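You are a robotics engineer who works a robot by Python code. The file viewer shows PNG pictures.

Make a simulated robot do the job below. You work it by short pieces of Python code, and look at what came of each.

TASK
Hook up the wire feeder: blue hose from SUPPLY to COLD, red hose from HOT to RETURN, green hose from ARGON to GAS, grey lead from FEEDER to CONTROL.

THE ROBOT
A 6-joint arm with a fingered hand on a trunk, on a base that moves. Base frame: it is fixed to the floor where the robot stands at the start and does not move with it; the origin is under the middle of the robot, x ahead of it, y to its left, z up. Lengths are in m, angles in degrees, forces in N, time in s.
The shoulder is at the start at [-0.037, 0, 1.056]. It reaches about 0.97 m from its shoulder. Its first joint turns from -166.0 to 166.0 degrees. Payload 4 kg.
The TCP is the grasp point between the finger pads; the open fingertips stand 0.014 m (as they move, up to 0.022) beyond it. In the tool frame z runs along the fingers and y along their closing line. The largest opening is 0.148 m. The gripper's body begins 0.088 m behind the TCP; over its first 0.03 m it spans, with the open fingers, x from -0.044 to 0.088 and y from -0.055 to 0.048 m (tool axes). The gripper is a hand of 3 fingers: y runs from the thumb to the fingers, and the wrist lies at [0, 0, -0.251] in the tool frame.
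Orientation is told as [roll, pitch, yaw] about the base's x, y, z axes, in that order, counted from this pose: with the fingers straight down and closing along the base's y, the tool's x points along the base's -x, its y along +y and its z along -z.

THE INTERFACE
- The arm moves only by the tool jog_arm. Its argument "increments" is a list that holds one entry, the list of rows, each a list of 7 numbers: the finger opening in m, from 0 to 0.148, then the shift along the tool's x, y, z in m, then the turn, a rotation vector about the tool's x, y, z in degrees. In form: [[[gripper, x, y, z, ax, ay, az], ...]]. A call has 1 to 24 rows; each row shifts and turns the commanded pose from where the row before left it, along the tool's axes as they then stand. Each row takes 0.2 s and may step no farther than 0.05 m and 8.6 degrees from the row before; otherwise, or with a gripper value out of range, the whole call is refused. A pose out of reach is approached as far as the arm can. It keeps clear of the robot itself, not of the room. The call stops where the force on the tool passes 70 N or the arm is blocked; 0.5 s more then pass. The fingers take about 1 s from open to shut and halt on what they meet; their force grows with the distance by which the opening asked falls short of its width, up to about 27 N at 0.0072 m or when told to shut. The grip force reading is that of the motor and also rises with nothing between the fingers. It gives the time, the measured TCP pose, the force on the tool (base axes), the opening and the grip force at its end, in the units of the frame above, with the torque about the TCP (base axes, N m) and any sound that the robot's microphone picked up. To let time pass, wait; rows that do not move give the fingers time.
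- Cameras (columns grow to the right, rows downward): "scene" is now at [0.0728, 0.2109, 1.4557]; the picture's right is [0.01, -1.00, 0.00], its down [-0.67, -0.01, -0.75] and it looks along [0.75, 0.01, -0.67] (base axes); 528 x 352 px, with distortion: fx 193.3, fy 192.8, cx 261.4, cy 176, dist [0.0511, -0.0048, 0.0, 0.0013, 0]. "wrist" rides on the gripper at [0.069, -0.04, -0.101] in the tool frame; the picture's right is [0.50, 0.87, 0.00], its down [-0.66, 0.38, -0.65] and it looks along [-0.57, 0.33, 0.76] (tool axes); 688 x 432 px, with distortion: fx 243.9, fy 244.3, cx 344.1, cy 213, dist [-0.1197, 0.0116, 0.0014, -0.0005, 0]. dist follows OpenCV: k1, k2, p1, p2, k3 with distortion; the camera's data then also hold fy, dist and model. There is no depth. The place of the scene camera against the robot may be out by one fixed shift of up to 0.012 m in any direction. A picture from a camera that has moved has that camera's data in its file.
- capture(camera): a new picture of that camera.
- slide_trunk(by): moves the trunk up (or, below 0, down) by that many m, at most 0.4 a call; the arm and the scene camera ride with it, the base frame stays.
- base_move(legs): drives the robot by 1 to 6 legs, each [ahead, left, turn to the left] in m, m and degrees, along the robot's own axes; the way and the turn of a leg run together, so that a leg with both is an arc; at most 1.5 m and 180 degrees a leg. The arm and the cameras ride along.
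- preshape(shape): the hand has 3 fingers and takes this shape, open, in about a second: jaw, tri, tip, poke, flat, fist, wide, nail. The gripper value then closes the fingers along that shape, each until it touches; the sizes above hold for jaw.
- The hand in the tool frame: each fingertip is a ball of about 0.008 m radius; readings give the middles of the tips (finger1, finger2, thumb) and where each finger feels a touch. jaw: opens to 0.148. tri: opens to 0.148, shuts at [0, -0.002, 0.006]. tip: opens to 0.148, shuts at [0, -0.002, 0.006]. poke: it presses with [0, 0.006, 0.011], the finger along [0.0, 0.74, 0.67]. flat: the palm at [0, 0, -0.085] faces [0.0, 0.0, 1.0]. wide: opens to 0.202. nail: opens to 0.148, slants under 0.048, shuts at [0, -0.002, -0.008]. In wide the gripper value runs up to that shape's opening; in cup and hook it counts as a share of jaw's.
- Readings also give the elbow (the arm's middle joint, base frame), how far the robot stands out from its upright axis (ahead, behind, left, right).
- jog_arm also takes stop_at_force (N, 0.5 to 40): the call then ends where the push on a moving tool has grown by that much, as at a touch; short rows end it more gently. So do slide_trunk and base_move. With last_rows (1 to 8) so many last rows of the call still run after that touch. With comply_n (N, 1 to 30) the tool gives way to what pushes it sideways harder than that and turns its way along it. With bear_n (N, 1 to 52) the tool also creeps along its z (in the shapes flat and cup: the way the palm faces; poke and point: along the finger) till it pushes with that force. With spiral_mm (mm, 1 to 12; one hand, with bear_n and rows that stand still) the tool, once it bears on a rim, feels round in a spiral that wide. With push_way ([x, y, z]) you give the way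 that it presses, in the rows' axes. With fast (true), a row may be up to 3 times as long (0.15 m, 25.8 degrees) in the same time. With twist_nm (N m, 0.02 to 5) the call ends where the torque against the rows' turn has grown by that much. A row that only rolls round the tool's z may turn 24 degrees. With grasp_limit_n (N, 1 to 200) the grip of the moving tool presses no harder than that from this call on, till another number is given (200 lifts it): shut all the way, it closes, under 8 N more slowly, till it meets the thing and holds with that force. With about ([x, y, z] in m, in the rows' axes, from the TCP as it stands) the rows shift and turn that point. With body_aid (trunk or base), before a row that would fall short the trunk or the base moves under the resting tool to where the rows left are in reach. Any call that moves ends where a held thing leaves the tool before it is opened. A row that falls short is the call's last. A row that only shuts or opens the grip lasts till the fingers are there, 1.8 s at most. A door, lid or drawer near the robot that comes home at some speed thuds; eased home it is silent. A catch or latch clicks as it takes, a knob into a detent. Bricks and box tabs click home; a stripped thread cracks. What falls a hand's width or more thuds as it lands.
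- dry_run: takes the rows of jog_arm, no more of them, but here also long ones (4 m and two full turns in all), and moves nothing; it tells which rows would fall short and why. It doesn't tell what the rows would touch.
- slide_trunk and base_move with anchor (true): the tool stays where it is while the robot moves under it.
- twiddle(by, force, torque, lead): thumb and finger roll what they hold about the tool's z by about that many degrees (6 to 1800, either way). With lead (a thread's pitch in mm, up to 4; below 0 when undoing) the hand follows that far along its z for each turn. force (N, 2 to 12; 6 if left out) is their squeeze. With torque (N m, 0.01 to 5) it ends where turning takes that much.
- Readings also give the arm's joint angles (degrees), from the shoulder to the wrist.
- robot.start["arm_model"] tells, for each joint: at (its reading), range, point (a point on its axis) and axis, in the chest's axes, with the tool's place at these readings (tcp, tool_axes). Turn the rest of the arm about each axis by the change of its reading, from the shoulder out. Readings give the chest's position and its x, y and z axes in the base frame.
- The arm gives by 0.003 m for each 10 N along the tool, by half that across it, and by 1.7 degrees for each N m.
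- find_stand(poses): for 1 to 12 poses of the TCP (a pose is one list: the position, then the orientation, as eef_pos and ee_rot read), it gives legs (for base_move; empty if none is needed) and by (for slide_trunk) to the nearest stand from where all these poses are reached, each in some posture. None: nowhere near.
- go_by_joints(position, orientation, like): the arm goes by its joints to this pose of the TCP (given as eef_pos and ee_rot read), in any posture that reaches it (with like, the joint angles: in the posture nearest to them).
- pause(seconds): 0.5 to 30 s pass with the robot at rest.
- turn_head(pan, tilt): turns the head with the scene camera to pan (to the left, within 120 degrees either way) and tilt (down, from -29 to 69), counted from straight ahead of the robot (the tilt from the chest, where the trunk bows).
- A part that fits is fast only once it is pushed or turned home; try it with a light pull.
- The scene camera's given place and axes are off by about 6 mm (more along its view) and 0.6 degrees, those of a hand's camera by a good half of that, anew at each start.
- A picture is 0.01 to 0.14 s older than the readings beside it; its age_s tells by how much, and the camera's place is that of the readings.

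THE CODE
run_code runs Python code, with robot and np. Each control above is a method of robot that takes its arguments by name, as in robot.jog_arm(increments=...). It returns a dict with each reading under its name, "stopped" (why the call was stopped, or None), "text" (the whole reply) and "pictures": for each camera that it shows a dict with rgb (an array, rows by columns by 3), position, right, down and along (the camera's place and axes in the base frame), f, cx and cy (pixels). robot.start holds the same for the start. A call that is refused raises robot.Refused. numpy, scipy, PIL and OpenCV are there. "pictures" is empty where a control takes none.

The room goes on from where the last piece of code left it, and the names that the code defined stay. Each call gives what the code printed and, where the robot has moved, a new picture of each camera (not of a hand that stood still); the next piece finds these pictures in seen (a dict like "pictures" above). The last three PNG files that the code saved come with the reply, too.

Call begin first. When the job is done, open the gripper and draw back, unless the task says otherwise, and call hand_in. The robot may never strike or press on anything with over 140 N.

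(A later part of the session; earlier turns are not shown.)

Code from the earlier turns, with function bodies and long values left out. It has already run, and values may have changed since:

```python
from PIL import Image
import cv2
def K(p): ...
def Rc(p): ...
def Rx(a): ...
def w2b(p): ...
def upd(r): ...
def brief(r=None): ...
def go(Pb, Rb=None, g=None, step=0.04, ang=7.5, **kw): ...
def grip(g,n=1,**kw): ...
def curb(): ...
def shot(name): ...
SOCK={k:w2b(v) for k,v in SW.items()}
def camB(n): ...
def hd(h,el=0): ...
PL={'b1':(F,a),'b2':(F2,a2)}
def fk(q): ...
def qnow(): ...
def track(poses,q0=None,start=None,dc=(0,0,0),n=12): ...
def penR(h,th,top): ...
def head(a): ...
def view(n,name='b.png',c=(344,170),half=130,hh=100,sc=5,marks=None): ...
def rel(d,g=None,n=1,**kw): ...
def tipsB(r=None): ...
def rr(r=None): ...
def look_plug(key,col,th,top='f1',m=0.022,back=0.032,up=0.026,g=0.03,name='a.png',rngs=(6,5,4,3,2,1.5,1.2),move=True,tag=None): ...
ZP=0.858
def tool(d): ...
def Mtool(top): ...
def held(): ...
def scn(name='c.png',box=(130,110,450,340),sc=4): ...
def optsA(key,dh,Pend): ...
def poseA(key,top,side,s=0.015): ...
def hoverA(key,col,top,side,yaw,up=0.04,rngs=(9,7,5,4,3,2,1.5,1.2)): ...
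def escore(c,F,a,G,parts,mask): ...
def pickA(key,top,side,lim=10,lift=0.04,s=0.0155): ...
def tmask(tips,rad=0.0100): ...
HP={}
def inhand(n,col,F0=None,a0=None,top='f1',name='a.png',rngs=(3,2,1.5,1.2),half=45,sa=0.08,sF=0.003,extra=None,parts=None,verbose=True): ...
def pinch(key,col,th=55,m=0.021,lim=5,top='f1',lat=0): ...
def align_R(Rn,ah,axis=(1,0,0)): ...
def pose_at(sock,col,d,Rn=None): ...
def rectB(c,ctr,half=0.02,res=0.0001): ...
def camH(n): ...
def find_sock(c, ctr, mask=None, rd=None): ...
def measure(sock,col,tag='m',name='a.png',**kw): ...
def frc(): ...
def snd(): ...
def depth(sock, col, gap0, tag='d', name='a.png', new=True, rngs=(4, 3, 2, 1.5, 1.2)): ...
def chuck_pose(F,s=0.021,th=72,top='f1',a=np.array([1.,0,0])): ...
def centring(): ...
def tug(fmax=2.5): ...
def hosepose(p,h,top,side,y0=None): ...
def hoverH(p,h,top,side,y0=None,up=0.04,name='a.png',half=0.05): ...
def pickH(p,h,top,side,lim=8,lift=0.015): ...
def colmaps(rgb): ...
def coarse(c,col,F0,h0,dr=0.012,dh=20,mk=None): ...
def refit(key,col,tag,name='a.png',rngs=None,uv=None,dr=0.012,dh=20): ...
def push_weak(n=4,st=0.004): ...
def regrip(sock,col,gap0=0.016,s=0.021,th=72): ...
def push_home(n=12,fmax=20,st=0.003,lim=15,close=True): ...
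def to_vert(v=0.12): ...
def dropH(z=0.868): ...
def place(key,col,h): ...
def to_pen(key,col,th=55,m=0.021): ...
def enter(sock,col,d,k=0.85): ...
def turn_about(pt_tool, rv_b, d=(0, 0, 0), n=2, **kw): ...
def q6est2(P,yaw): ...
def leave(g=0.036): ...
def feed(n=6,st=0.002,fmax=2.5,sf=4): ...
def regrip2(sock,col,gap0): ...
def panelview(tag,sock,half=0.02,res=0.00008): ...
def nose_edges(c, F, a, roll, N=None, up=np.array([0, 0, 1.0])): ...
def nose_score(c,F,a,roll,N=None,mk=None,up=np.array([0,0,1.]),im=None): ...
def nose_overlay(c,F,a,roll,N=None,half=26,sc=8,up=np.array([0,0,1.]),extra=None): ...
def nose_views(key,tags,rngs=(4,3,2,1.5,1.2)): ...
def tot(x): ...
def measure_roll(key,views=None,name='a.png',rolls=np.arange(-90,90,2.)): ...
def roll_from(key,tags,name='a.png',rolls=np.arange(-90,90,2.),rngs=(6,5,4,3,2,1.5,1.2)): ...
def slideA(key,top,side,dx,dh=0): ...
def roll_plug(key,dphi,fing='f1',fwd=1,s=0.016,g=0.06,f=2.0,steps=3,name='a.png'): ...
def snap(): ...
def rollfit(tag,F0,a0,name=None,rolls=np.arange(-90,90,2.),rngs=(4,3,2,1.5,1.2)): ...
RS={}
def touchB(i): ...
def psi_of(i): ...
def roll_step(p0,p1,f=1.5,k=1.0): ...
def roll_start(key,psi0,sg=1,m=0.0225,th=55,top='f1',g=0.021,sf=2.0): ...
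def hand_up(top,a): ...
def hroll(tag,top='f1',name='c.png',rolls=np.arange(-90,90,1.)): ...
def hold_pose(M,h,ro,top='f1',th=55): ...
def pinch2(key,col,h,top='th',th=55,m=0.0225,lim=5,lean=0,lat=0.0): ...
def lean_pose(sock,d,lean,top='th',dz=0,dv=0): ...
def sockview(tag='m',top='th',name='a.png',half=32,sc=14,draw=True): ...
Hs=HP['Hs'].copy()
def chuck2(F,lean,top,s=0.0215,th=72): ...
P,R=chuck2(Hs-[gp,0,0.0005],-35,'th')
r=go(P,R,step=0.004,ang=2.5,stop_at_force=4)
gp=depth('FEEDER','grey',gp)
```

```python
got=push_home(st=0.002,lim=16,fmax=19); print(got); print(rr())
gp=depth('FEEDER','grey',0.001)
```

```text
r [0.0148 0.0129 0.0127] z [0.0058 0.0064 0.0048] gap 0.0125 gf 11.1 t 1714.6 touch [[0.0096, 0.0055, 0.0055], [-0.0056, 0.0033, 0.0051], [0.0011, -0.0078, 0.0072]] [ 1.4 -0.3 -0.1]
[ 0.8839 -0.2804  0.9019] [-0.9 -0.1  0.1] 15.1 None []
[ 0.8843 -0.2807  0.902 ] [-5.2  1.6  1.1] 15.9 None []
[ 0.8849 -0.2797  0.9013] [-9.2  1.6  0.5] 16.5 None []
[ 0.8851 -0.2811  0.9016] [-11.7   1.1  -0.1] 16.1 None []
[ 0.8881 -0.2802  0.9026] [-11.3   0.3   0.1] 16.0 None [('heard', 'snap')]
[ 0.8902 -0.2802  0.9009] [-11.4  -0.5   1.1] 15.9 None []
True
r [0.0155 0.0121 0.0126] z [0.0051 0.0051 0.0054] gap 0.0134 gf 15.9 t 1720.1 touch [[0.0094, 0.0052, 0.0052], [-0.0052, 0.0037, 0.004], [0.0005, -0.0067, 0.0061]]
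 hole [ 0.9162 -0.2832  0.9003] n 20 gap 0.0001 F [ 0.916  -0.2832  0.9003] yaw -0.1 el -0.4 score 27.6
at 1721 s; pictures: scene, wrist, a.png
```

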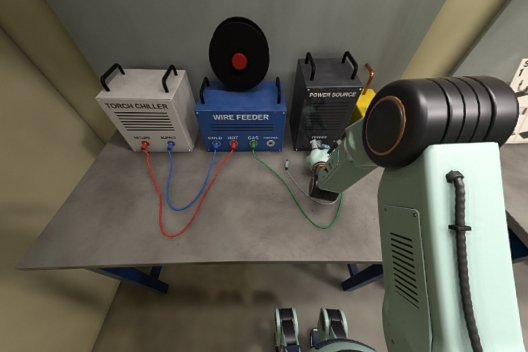

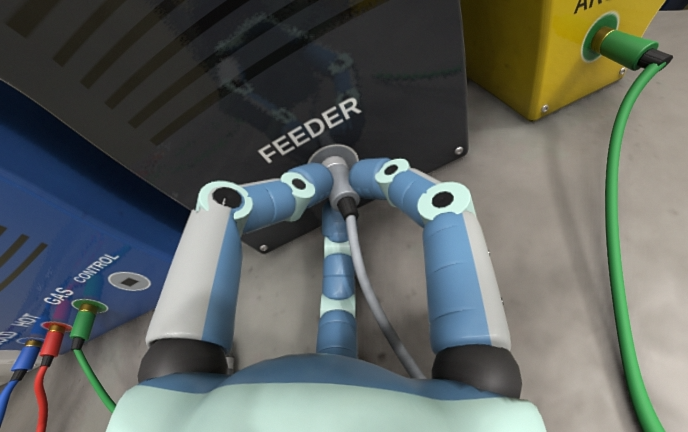

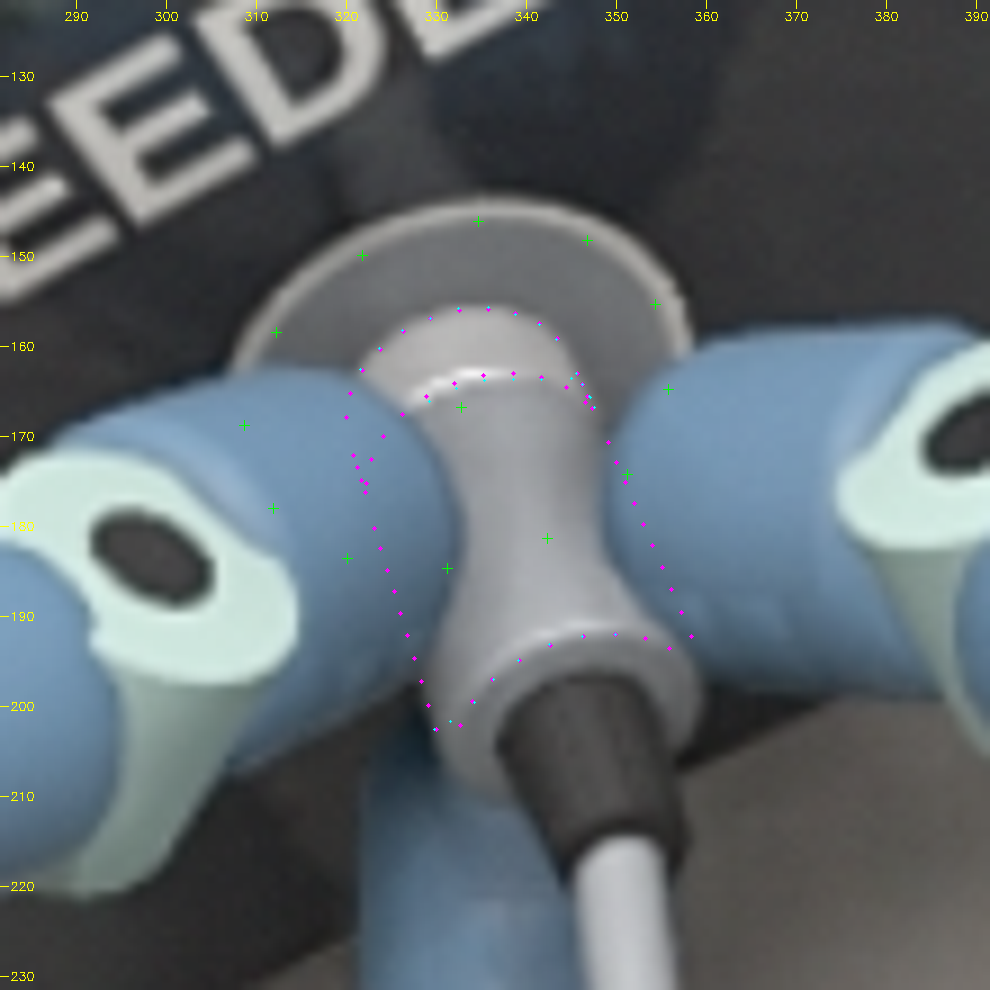

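```python
for i in range(3):
    r=rel([0.0015,0,0],n=2,stop_at_force=8); print(curb()[0].round(4),frc(),snd())
    if frc()[0]<-15: break
tug(); r=grip(0.034,4); r=upd(robot.pause(seconds=0.6)); print(rr(),frc())
gp=depth('FEEDER','grey',0.001)
```

```text
[ 0.8905 -0.2801  0.9012] [-14.4   0.4   0.8] []
[ 0.8903 -0.2808  0.9026] [-15.1   1.8   0.3] []
  tug [ 0.8898 -0.2809  0.9023] [-9.2  1.5  0.7] []
  tug [ 0.89   -0.2807  0.9007] [-2.5  1.7  0.4] []
  tug [ 0.8897 -0.2809  0.9008] [ 1.7  2.6 -0.1] []
  tug [ 0.8897 -0.2809  0.9008] [2.2 2.  0. ] []
  tug [ 0.8892 -0.2813  0.9018] [4.  1.5 1. ] []
r [0.0242 0.0248 0.0247] z [0.0053 0.0059 0.0055] gap 0.0363 gf 0.1 t 1730.7 touch None [-0.4 -0.2 -0.7]
 hole [ 0.9162 -0.2839  0.9002] n 26 gap -0.0001 F [ 0.9163 -0.2838  0.9   ] yaw -0.1 el -0.7 score 27.0
at 1731 s; pictures: scene, wrist, a.png
```

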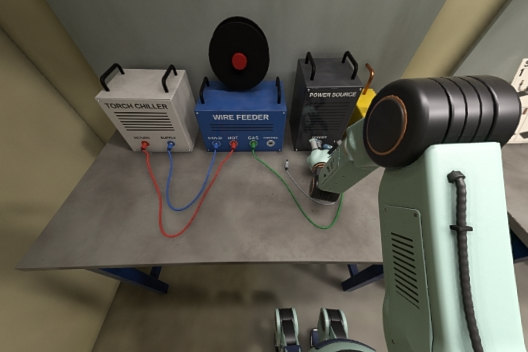

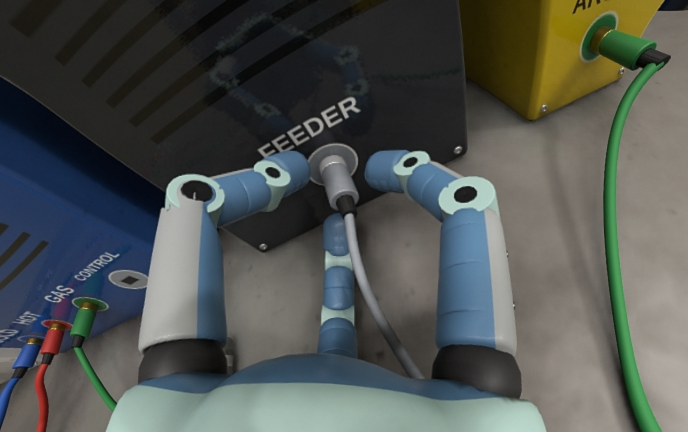

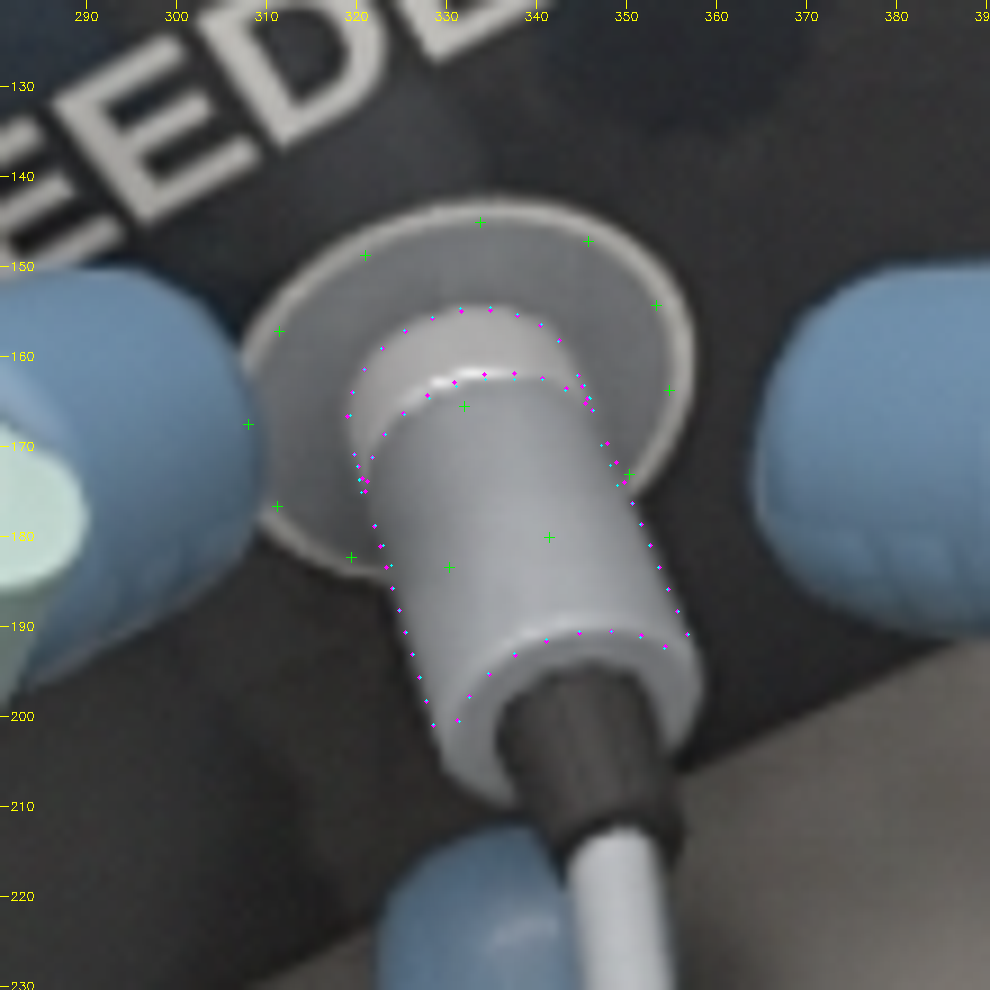

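```python
r=rel([-0.004,0,0.0],n=1,stop_at_force=4)
P,R=curb(); r=go(P+np.array([-0.016,0.574*0.05,0.819*0.05]),Rx(-35)@penR(0,60,'th'),step=0.008,ang=3,stop_at_force=4); print(r['stopped'],frc())
P1=np.array([0.81,-0.20,0.96]); track([(P1,Rx(-20)@penR(0,55,'th')),(P1,penR(0,55,'f1'))])
r=go(P1,Rx(-20)@penR(0,55,'th'),step=0.02,g=0.03); r=go(P1,penR(0,55,'f1'))
r=go([0.785,-0.17,0.905],penR(0,55,'f1'),step=0.02); shot('Z0'); view('Z0','b.png'); scn('c.png',box=(230,110,400,250),sc=7);
```

```text
None [-0.4 -0.3  0.1]
q [-17.  15. 126.  48. -36. 128.] margin [147.  93.  21. 116.  71.  44.] min|q5| 36 err 0.0 elbow [ 0.41 -0.22  1.38] wrist [ 0.6  -0.15  1.1 ]
q [ -9.  13. 128.  18. -26.  47.] margin [148.  97.  18. 119.  79.  50.] min|q5| 26 err 0.0 elbow [ 0.4  -0.24  1.39] wrist [ 0.6 -0.2  1.1]
at 1741 s; pictures: scene, wrist, b.png, c.png
```

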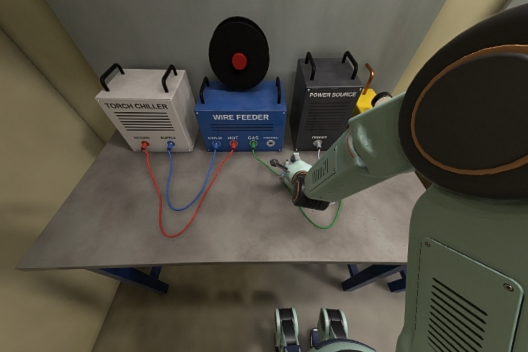

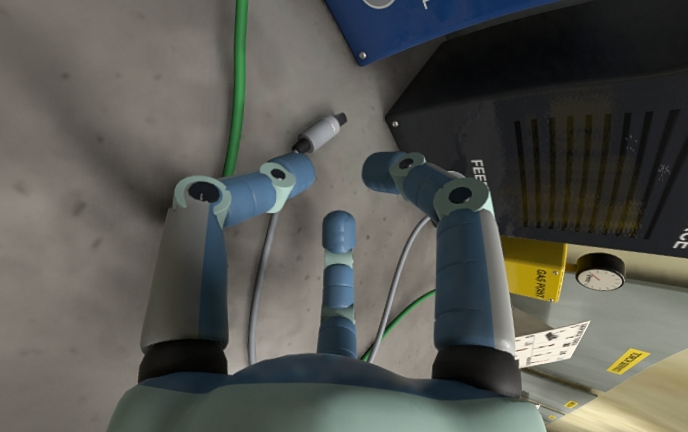

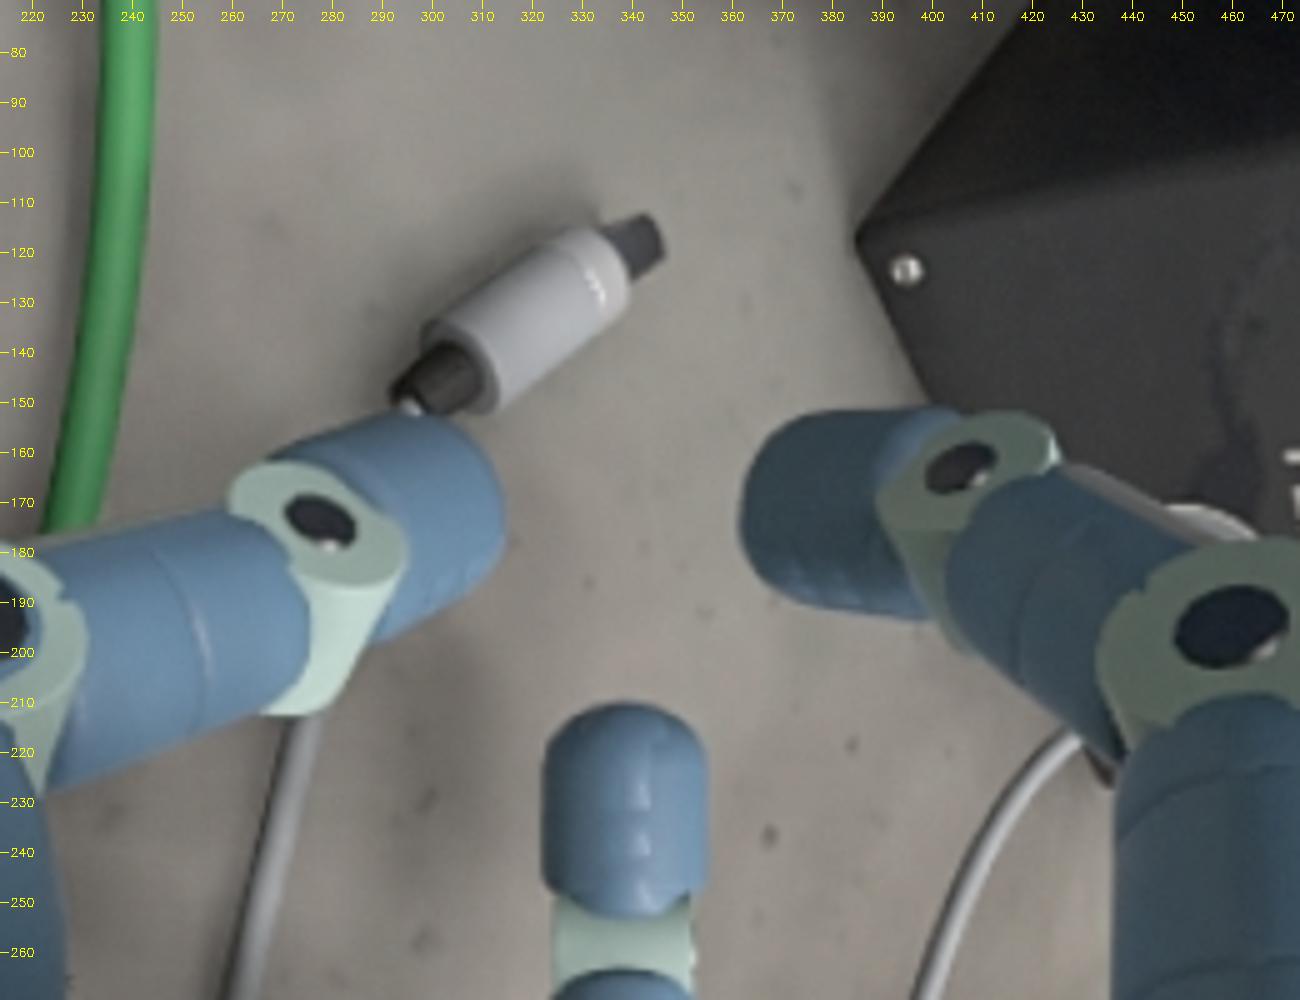

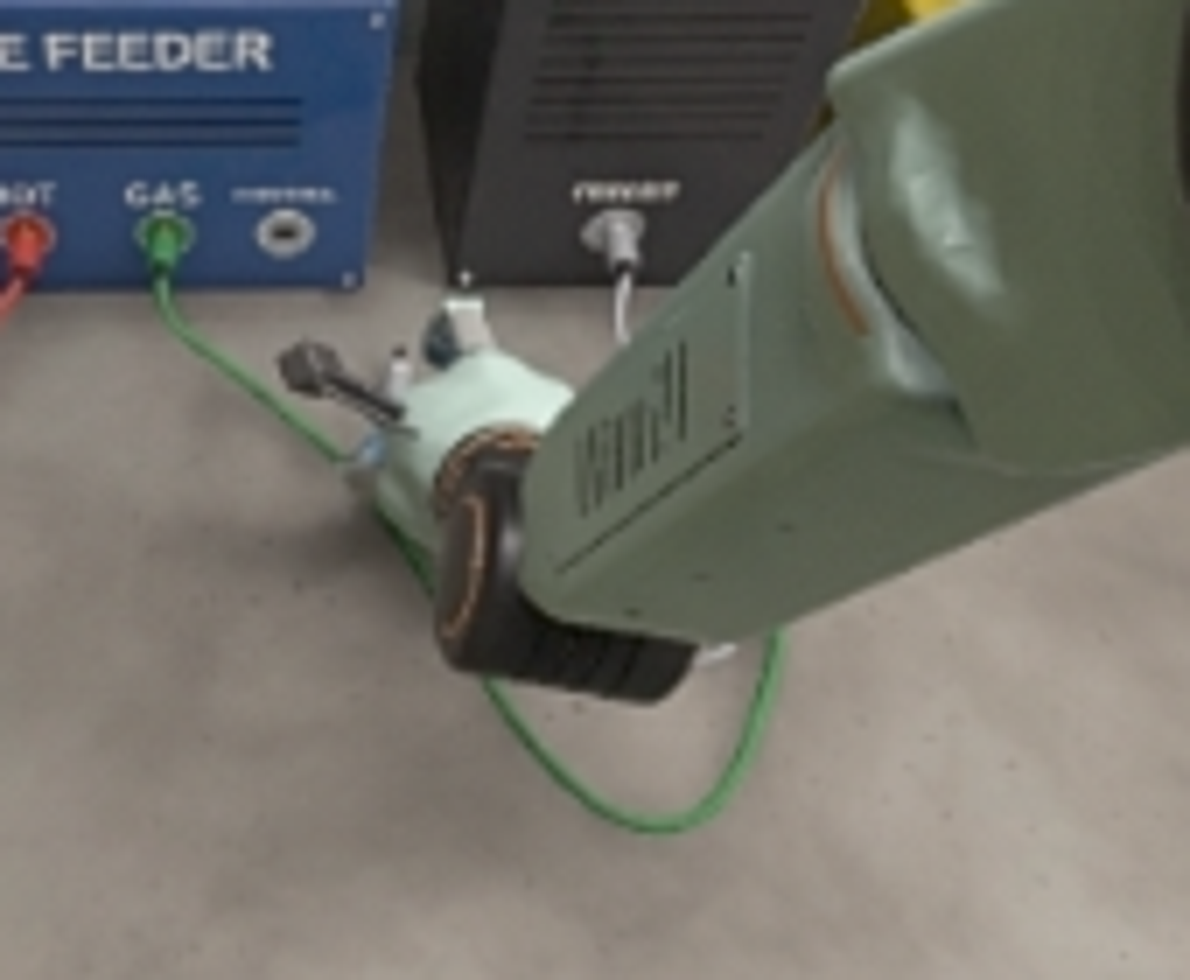

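```python
c=camB('Z0')
def onplane(c,uv,z=ZP):
    d=Rc(c)@np.r_[cv2.undistortPoints(np.array([[uv]],float),K(c),np.array(c['dist'],float))[0,0],1]; return c['position']+d*(z-c['position'][2])/d[2]
Fq=onplane(c,(333,123)); Rq=onplane(c,(305,143)); print(Fq,Rq); PL['y2']=(Fq,hd(head(Fq-Rq)))
refit('y2','grey','Z0',rngs=(6,5,4,3,2,1.5,1.2)); F,a,ro,o=rollfit('Z0',*PL['y2'],name='b.png')
```

```text
[ 0.8492 -0.1567  0.858 ] [ 0.8174 -0.1512  0.858 ]
y2 F [ 0.8466 -0.1561  0.8578] head -9.2 score 20.7
Z0 F [ 0.8466 -0.1561  0.8579] h -9.1 roll -90.0 15.7
at 1741 s; pictures: a.png, b.png
```

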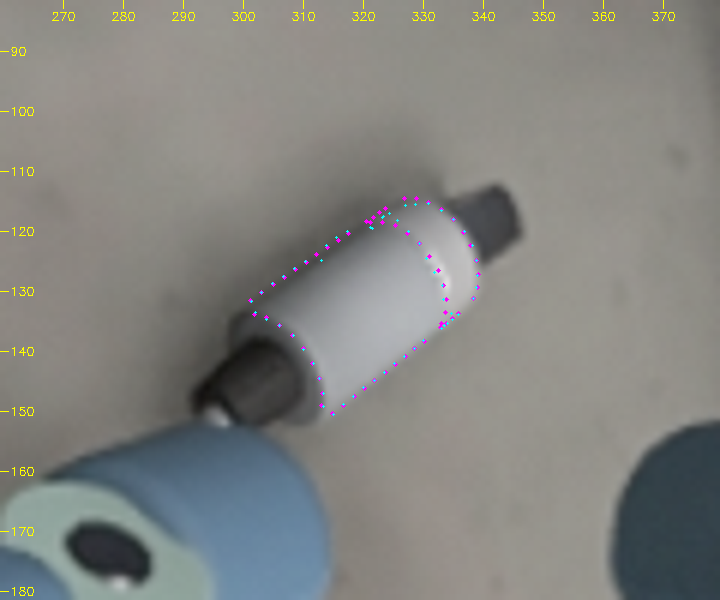

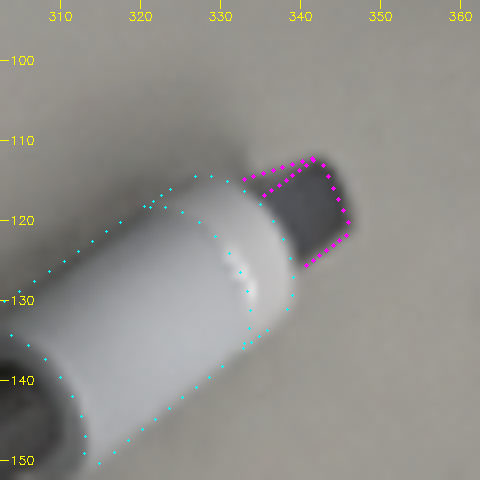

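```python
F,a=PL['y2']
Pp,Rp=hold_pose([F[0]-0.022,F[1],0.862],head(a),-10,'f1')
poses=[(Pp,Rp)]
for ro in (0,35,60,75,82):
    poses.append(hold_pose(SOCK['CONTROL']-[0.03,0,0],0,ro,'f1'))
track(poses)
look_plug('y2','grey',55,m=0.022,tag='Z1'); F,a,ro,o=rollfit('Z1',*PL['y2'],name='b.png')
```

```text
q [-22.  30. 119.  52. -42.  24.] margin [142.  88.  16. 112.  73. 126.] min|q5| 38 err 0.0 elbow [ 0.48 -0.18  1.32] wrist [ 0.63 -0.1   1.01]
q [-21.  29. 108.  42. -28.  30.] margin [142.  88.  29. 112.  74. 142.] min|q5| 28 err 0.0 elbow [ 0.48 -0.18  1.32] wrist [ 0.68 -0.09  1.05]
q [-10.  30. 113. -18. -35. 108.] margin [144.  88.  34. 128.  80.  64.] min|q5| 26 err 0.0 elbow [ 0.49 -0.22  1.32] wrist [ 0.68 -0.18  1.03]
q [ -4.  36. 113. -33. -55. 136.] margin [155.  82.  34. 131.  60.  36.] min|q5| 37 err 0.0 elbow [ 0.52 -0.24  1.29] wrist [ 0.68 -0.23  0.98]
q [ -2.  41. 111. -35. -67. 147.] margin [160.  77.  34. 129.  48.  25.] min|q5| 56 err 0.0 elbow [ 0.54 -0.25  1.26] wrist [ 0.68 -0.24  0.94]
q [ -2.  44. 110. -35. -72. 152.] margin [162.  74.  36. 129.  43.  20.] min|q5| 67 err 0.0 elbow [ 0.55 -0.25  1.24] wrist [ 0.68 -0.25  0.92]
y2 F [ 0.8485 -0.1565  0.8581] head -8.8 score 18.8
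Z1 F [ 0.8486 -0.1566  0.858 ] h -8.8 roll -90.0 15.1
at 1742 s; pictures: scene, wrist, a.png, b.png
```

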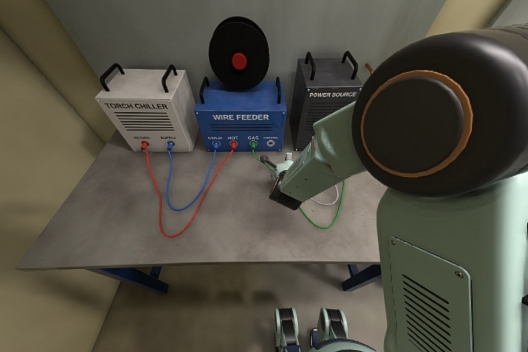

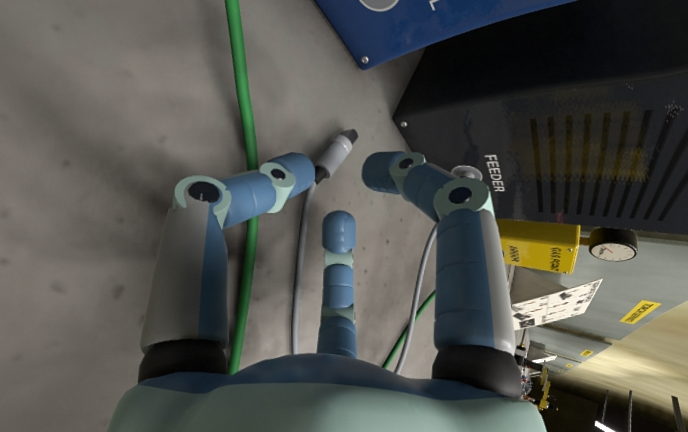

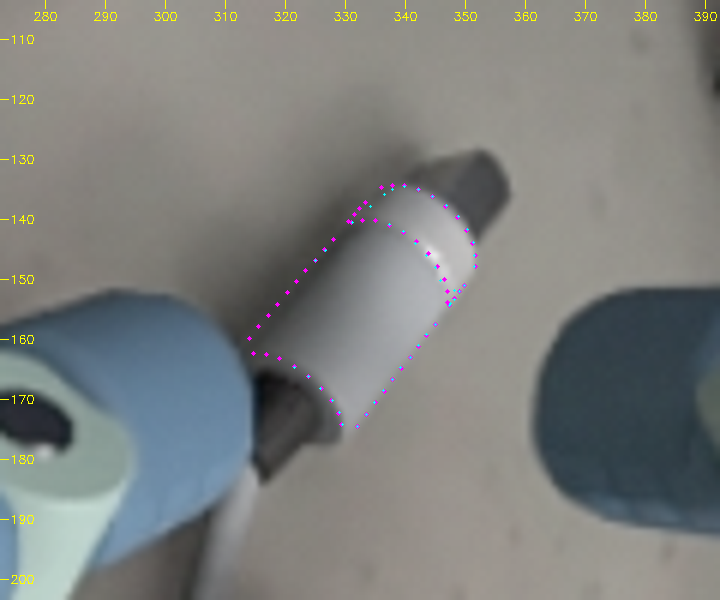

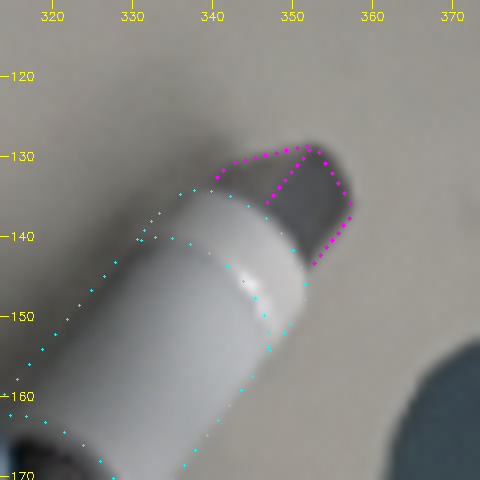

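```python
def pinch3(key,h,top='f1',th=55,m=0.0215,lim=5,lean=0,lift=0.008,g0=0.021,approach=True):
    F,a=PL[key]; C=np.array([F[0],F[1],0.860+0.016*abs(np.sin(np.radians(lean)))])-m*hd(head(a)); P,R=hold_pose(C,h,lean,top,th); sd=[i for i in range(3) if i!={'f1':0,'f2':1,'th':2}[top]]
    if approach:
        r=go(P+[0,0,0.024],R,g=g0,step=0.02); r=upd(robot.pause(seconds=0.8)); T=tipsB(); off=(T[sd].mean(0)-C); print('side mid off',off.round(4),qnow())
        r=rel([-off[0],-off[1],-0.016],n=4,stop_at_force=3)
        if r['stopped']: brief(); return False
    r=rel([0,0,-0.012],n=8,stop_at_force=3); print(tipsB()); print(rr())
    if tipsB()[sd,2].min()>0.8622: print('too high'); return False
    r=grip(g0,3,bear_n=3,push_way=tool([0,0,-1]),grasp_limit_n=lim)
    r=grip(0.012,4,grasp_limit_n=lim,bear_n=3,push_way=tool([0,0,-1])); print(rr())
    P,R=curb(); HP.update(F=R.T@(F-P),a=R.T@a)
    shot('p0'); inhand('p0','grey',top=top,name=None,rngs=(5,4,3,2,1.5,1.2)); hroll('p0',top,name=None)
    r=rel([0,0,lift],n=3); shot('p1'); print(rr()); inhand('p1','grey',top=top); hroll('p1',top)
    return held()
print(pinch3('y2',-6,lean=-10))
```

```text
side mid off [-0.0015 -0.0015  0.0214] [-21.4  26.5 119.7  50.2 -39.5  22.3]
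STOP stopped in row 8: the force on the tool changed by as much as was asked; the commanded pose now lies on the row's line, as far along as the tool got
[[ 0.8446 -0.151   0.8836]
 [ 0.8264 -0.1692  0.8642]
 [ 0.8294 -0.1378  0.8589]]
r [0.0184 0.0192 0.0178] z [0.0062 0.0059 0.0055] gap 0.0212 gf 0.1 t 1746.8 touch [None, None, [-0.0051, -0.0196, 0.015]]
r [0.0092 0.0149 0.0135] z [0.0022 0.0053 0.0044] gap 0.0173 gf 5.0 t 1750.0 touch [None, [-0.0105, 0.0047, 0.0062], [-0.0039, -0.0127, 0.0064]]
 inhand theta 53.4 yaw -5.5 m 0.0208 lat -0.0018 M above axis 0.0042 tip [0.0097 0.0036 0.0334] n 23 score 22.2
 in-hand roll 85.0 score 9.0 lean -9.9 world roll 75.1
r [0.0092 0.0149 0.0135] z [0.0022 0.0053 0.0044] gap 0.0174 gf 4.8 t 1752.0 touch [None, [-0.0099, 0.0029, 0.0052], [-0.0046, -0.0095, 0.0065]]
 inhand theta 54.3 yaw -7.1 m 0.0208 lat -0.0024 M above axis 0.0046 tip [0.0095 0.0023 0.0338] n 20 score 17.6
 in-hand roll -88.0 score 6.3 lean -10.0 world roll 82.0
True
at 1752 s; pictures: scene, wrist, a.png, c.png
```

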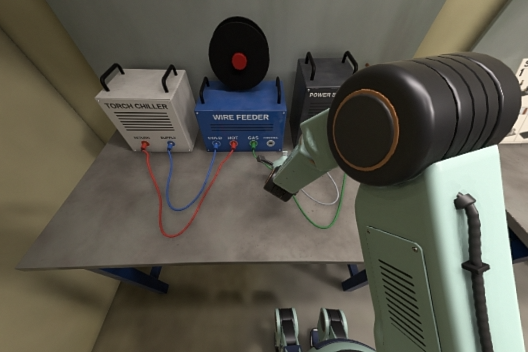

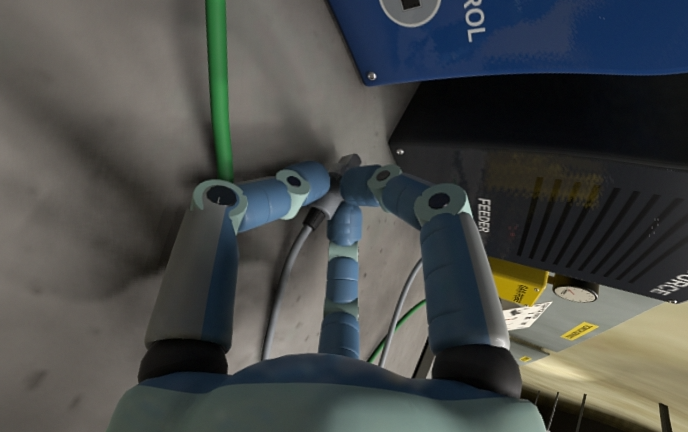

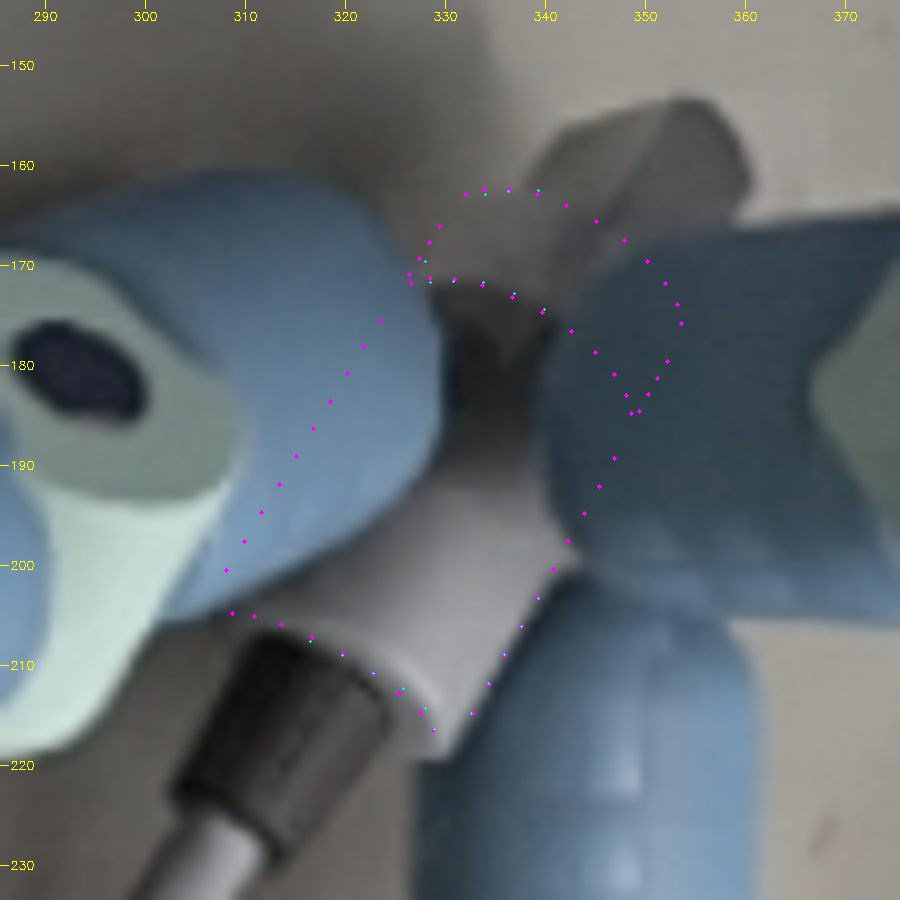

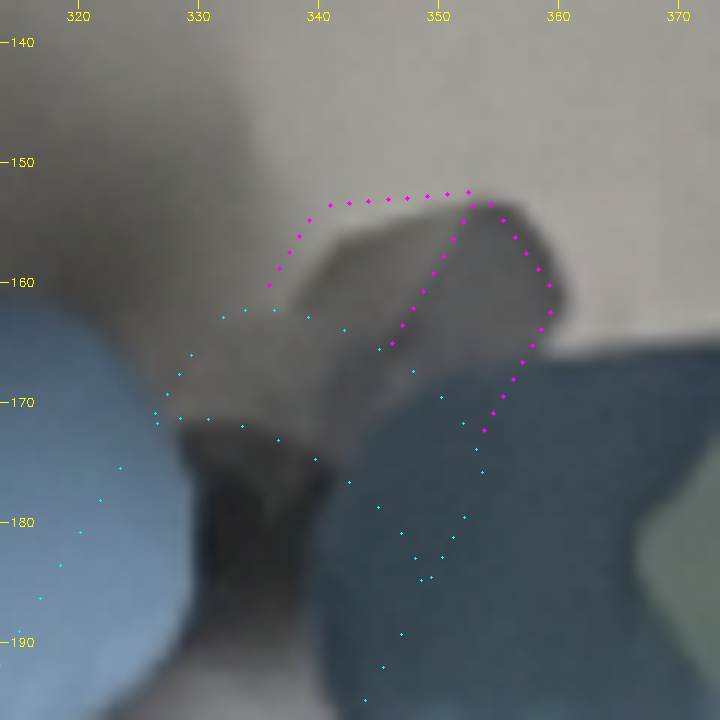

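```python
def putdown(top='f1',g=0.028,tag='Z5'):
    r=rel([0,0,-0.014],n=10,stop_at_force=1.8); print(tipsB()[:,2]); shot('p4'); inhand('p4','grey',top=top,name=None); hroll('p4',top,name=None)
    P,R=curb(); Fw=P+R@HP['F']; aw=R@HP['a']; PL['y2']=(np.array([Fw[0],Fw[1],ZP]),hd(head(aw))); print('held at',Fw,round(head(aw),1))
    r=rel([0,0,0.0008]); r=grip(g,3); shot(tag); F,a,ro,o=rollfit(tag,*PL['y2']); PL['y2']=(F,a); return o
P,R=curb(); M=P+R@Mtool('f1'); print(M)
P,R=hold_pose([M[0]-0.002,M[1]+0.012,0.872],0,12); r=go(P,R,step=0.004,ang=3); print(rr())
o5=putdown(); r=rel([0,0,0.02],n=4); look_plug('y2','grey',55,m=0.022,tag='Z6'); F,a,ro,o6=rollfit('Z6',*PL['y2'])
Image.fromarray(np.hstack([o5,o6])).save('b.png')
```

```text
[ 0.8287 -0.1518  0.8669]
r [0.0092 0.0149 0.0135] z [0.0022 0.0053 0.0044] gap 0.0174 gf 4.8 t 1753.9 touch [None, [-0.0097, 0.0032, 0.0058], [-0.0043, -0.0104, 0.0062]]
STOP stopped in row 10: the force on the tool changed by as much as was asked; the commanded pose now lies on the row's line, as far along as the tool got
[0.8775 0.86   0.8623]
 inhand theta 55.8 yaw -3.8 m 0.0207 lat -0.0009 M above axis 0.0042 tip [0.0083 0.0032 0.0352] n 29 score 19.1
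 in-hand roll 81.0 score 8.5 lean 11.8 world roll -87.2
held at [ 0.8487 -0.1398  0.8573] 4.0
Z5 F [ 0.8477 -0.138   0.858 ] h 3.6 roll -88.0 17.0
y2 F [ 0.8465 -0.1373  0.8578] head 2.6 score 18.0
Z6 F [ 0.8465 -0.1372  0.8578] h 2.7 roll -88.0 14.6
at 1763 s; pictures: scene, wrist, a.png, b.png
```

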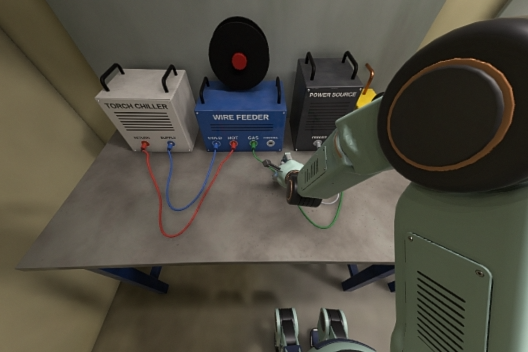

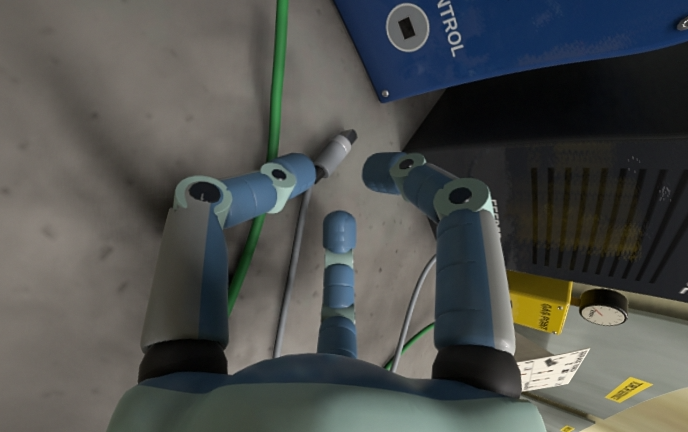

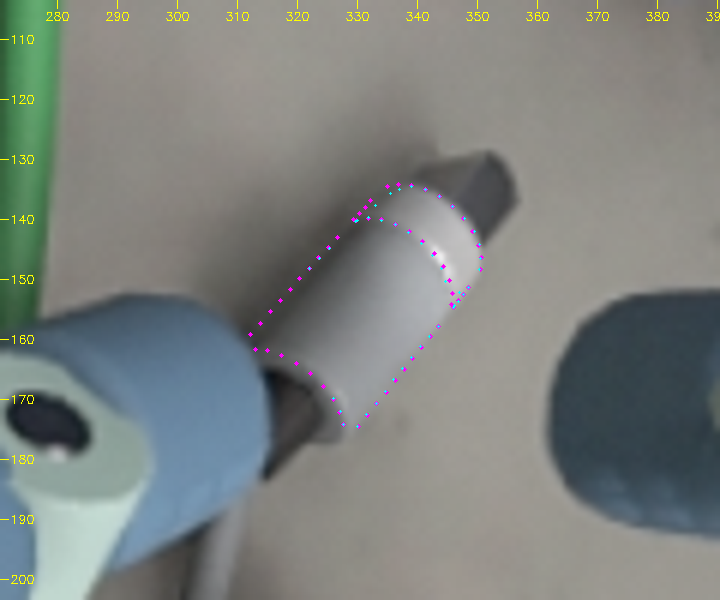

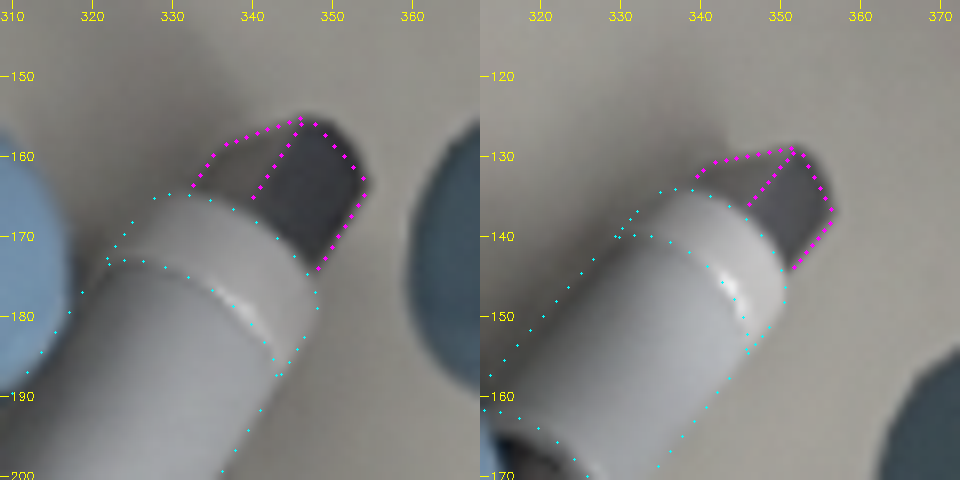

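```python
roll_start('y2',16,sg=-1,m=0.016,g=0.03,sf=2.0); shot('Z1'); F,a,ro,o=rollfit('Z1',*PL['y2']); ims=[o]
def roll_step(p0,p1,f=1.5,k=1.0,dd=0.001):
    dx=k*0.008*2*np.radians(p1-p0)+0.016*(np.sin(np.radians(p1))-np.sin(np.radians(p0))); dz=0.016*(np.cos(np.radians(p1))-np.cos(np.radians(p0)))
    r=rel(RS['l']*dx+[0,0,dz],n=max(2,int(abs(dx)/dd)),bear_n=f,push_way=tool([0,0,-1]))
    T=tipsB(); print('lat',((T-RS['C'])@RS['l']).round(4),'z',(T[:,2]-ZP).round(4),'psi',[psi_of(i) for i in range(3)],frc())
for k,(p0,p1) in enumerate(((16,4),(4,-8))):
    roll_step(p0,p1,f=2.5); t='Z%d'%(k+2); shot(t); F,a,ro,o=rollfit(t,F-RS['l']*0.0033,a); ims.append(o)
Image.fromarray(np.hstack(ims)).save('a.png'); view(t,'b.png')
```

```text
bias [-0.06  0.19  0.35]
tips lat [ 0.0002 -0.0208  0.0203] z [0.0549 0.0261 0.0268] along [ 0.0159 -0.0032 -0.0042]
STOP stopped in row 7: the force on the tool changed by as much as was asked; the commanded pose now lies on the row's line, as far along as the tool got
touch lat [0.0261 0.0064 0.0461] z [0.0432 0.0151 0.015 ] r [0.0236 0.0225 0.0228] z [0.0061 0.0055 0.0056] gap 0.0302 gf 0.1 t 1768.1 touch [None, [-0.032, 0.013, 0.0039], None] [0.25 0.17 1.87] 43.6
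Z1 F [ 0.848  -0.1382  0.858 ] h 3.3 roll -90.0 15.1
lat [ 0.0179 -0.002   0.038 ] z [0.0446 0.0167 0.0165] psi [None, 26.4, None] [0.  1.6 2.6]
Z2 F [ 0.8462 -0.1448  0.8581] h 5.7 roll 48.0 10.2
lat [ 0.0116 -0.0095  0.0316] z [0.0426 0.0125 0.0144] psi [None, 29.3, None] [0.6 0.2 2. ]
Z3 F [ 0.8471 -0.1546  0.858 ] h -2.6 roll -72.0 17.8
at 1773 s; pictures: scene, wrist, a.png, b.png
```

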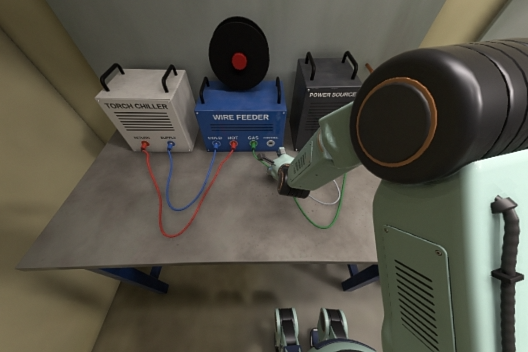

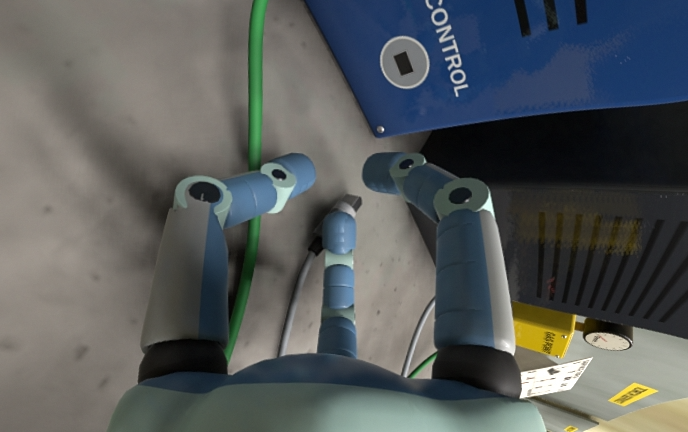

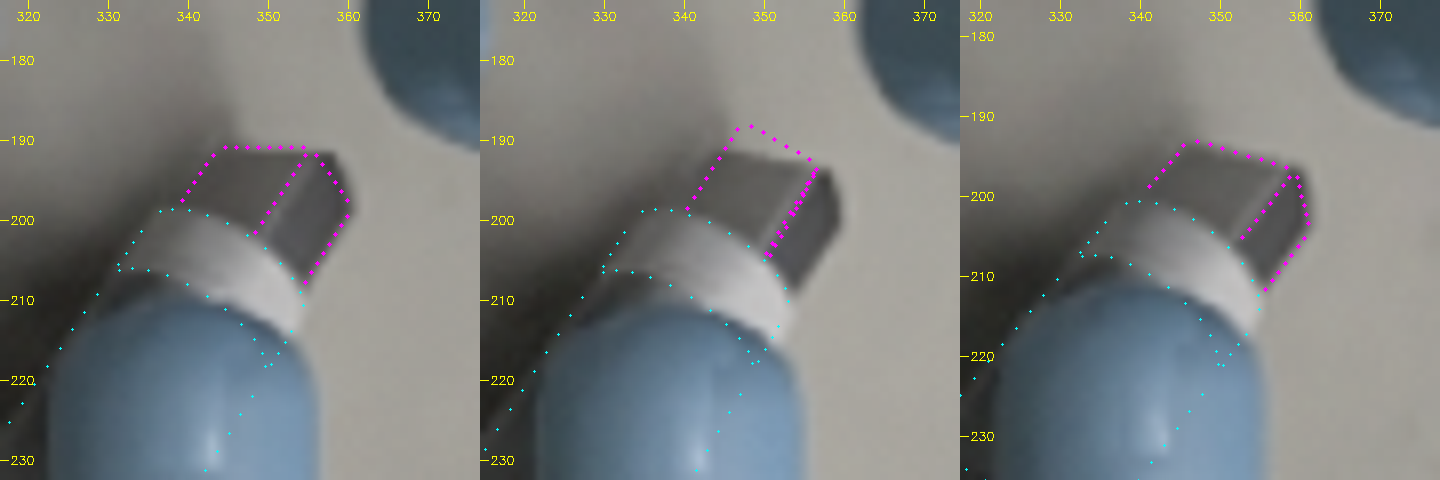

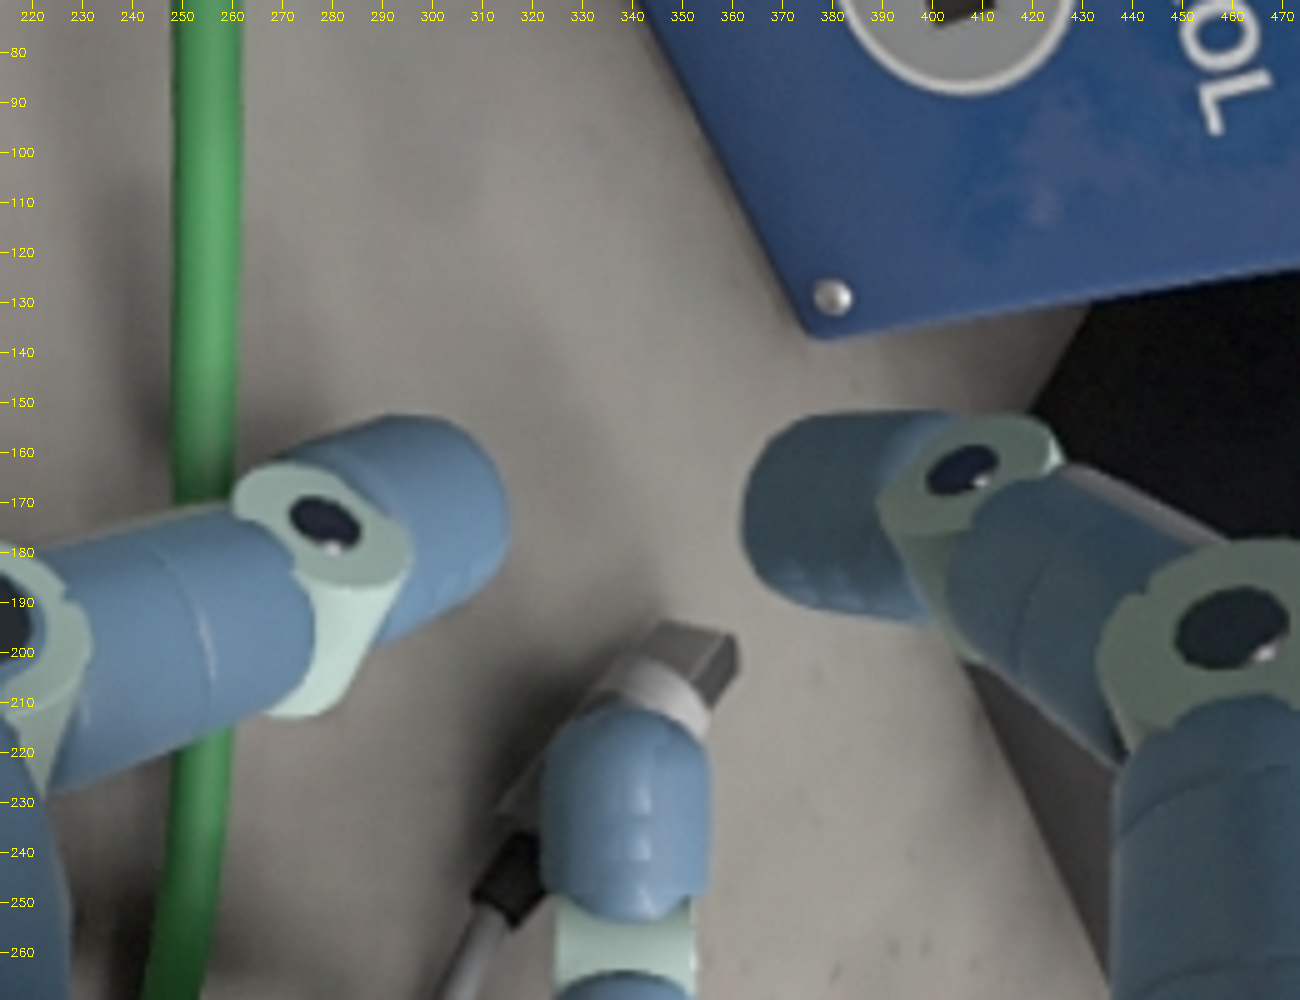

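```python
r=rel([0,0,0.012],n=4); PL['y2']=(F,a); look_plug('y2','grey',55,m=0.022,tag='Z6',name=None); F,a,ro,o=rollfit('Z6',*PL['y2']); ims=[o]
roll_start('y2',2,sg=-1,m=0.014,g=0.03,sf=2.0); shot('Z1'); F,a,ro,o=rollfit('Z1',*PL['y2']); ims.append(o)
Image.fromarray(np.hstack(ims)).save('a.png')
```

```text
y2 F [ 0.8473 -0.1556  0.858 ] head -6.4 score 19.8
Z6 F [ 0.8474 -0.1556  0.8579] h -6.4 roll -62.0 16.8
bias [ 0.12 -0.13  0.06]
tips lat [ 0.0004 -0.0197  0.0204] z [0.0545 0.0257 0.0265] along [ 0.0171 -0.003  -0.0033]
STOP stopped in row 8: the force on the tool changed by as much as was asked; the commanded pose now lies on the row's line, as far along as the tool got
touch lat [ 0.0186 -0.0011  0.0384] z [0.0426 0.0145 0.0146] r [0.0236 0.0224 0.0228] z [0.0061 0.0059 0.0056] gap 0.0304 gf 0.3 t 1781.4 touch [None, [-0.0253, 0.0097, 0.0105], None] [ 0.84 -0.4   2.14] 10.9
Z1 F [ 0.848  -0.1558  0.8579] h -5.5 roll -64.0 17.6
at 1782 s; pictures: scene, wrist, a.png
```

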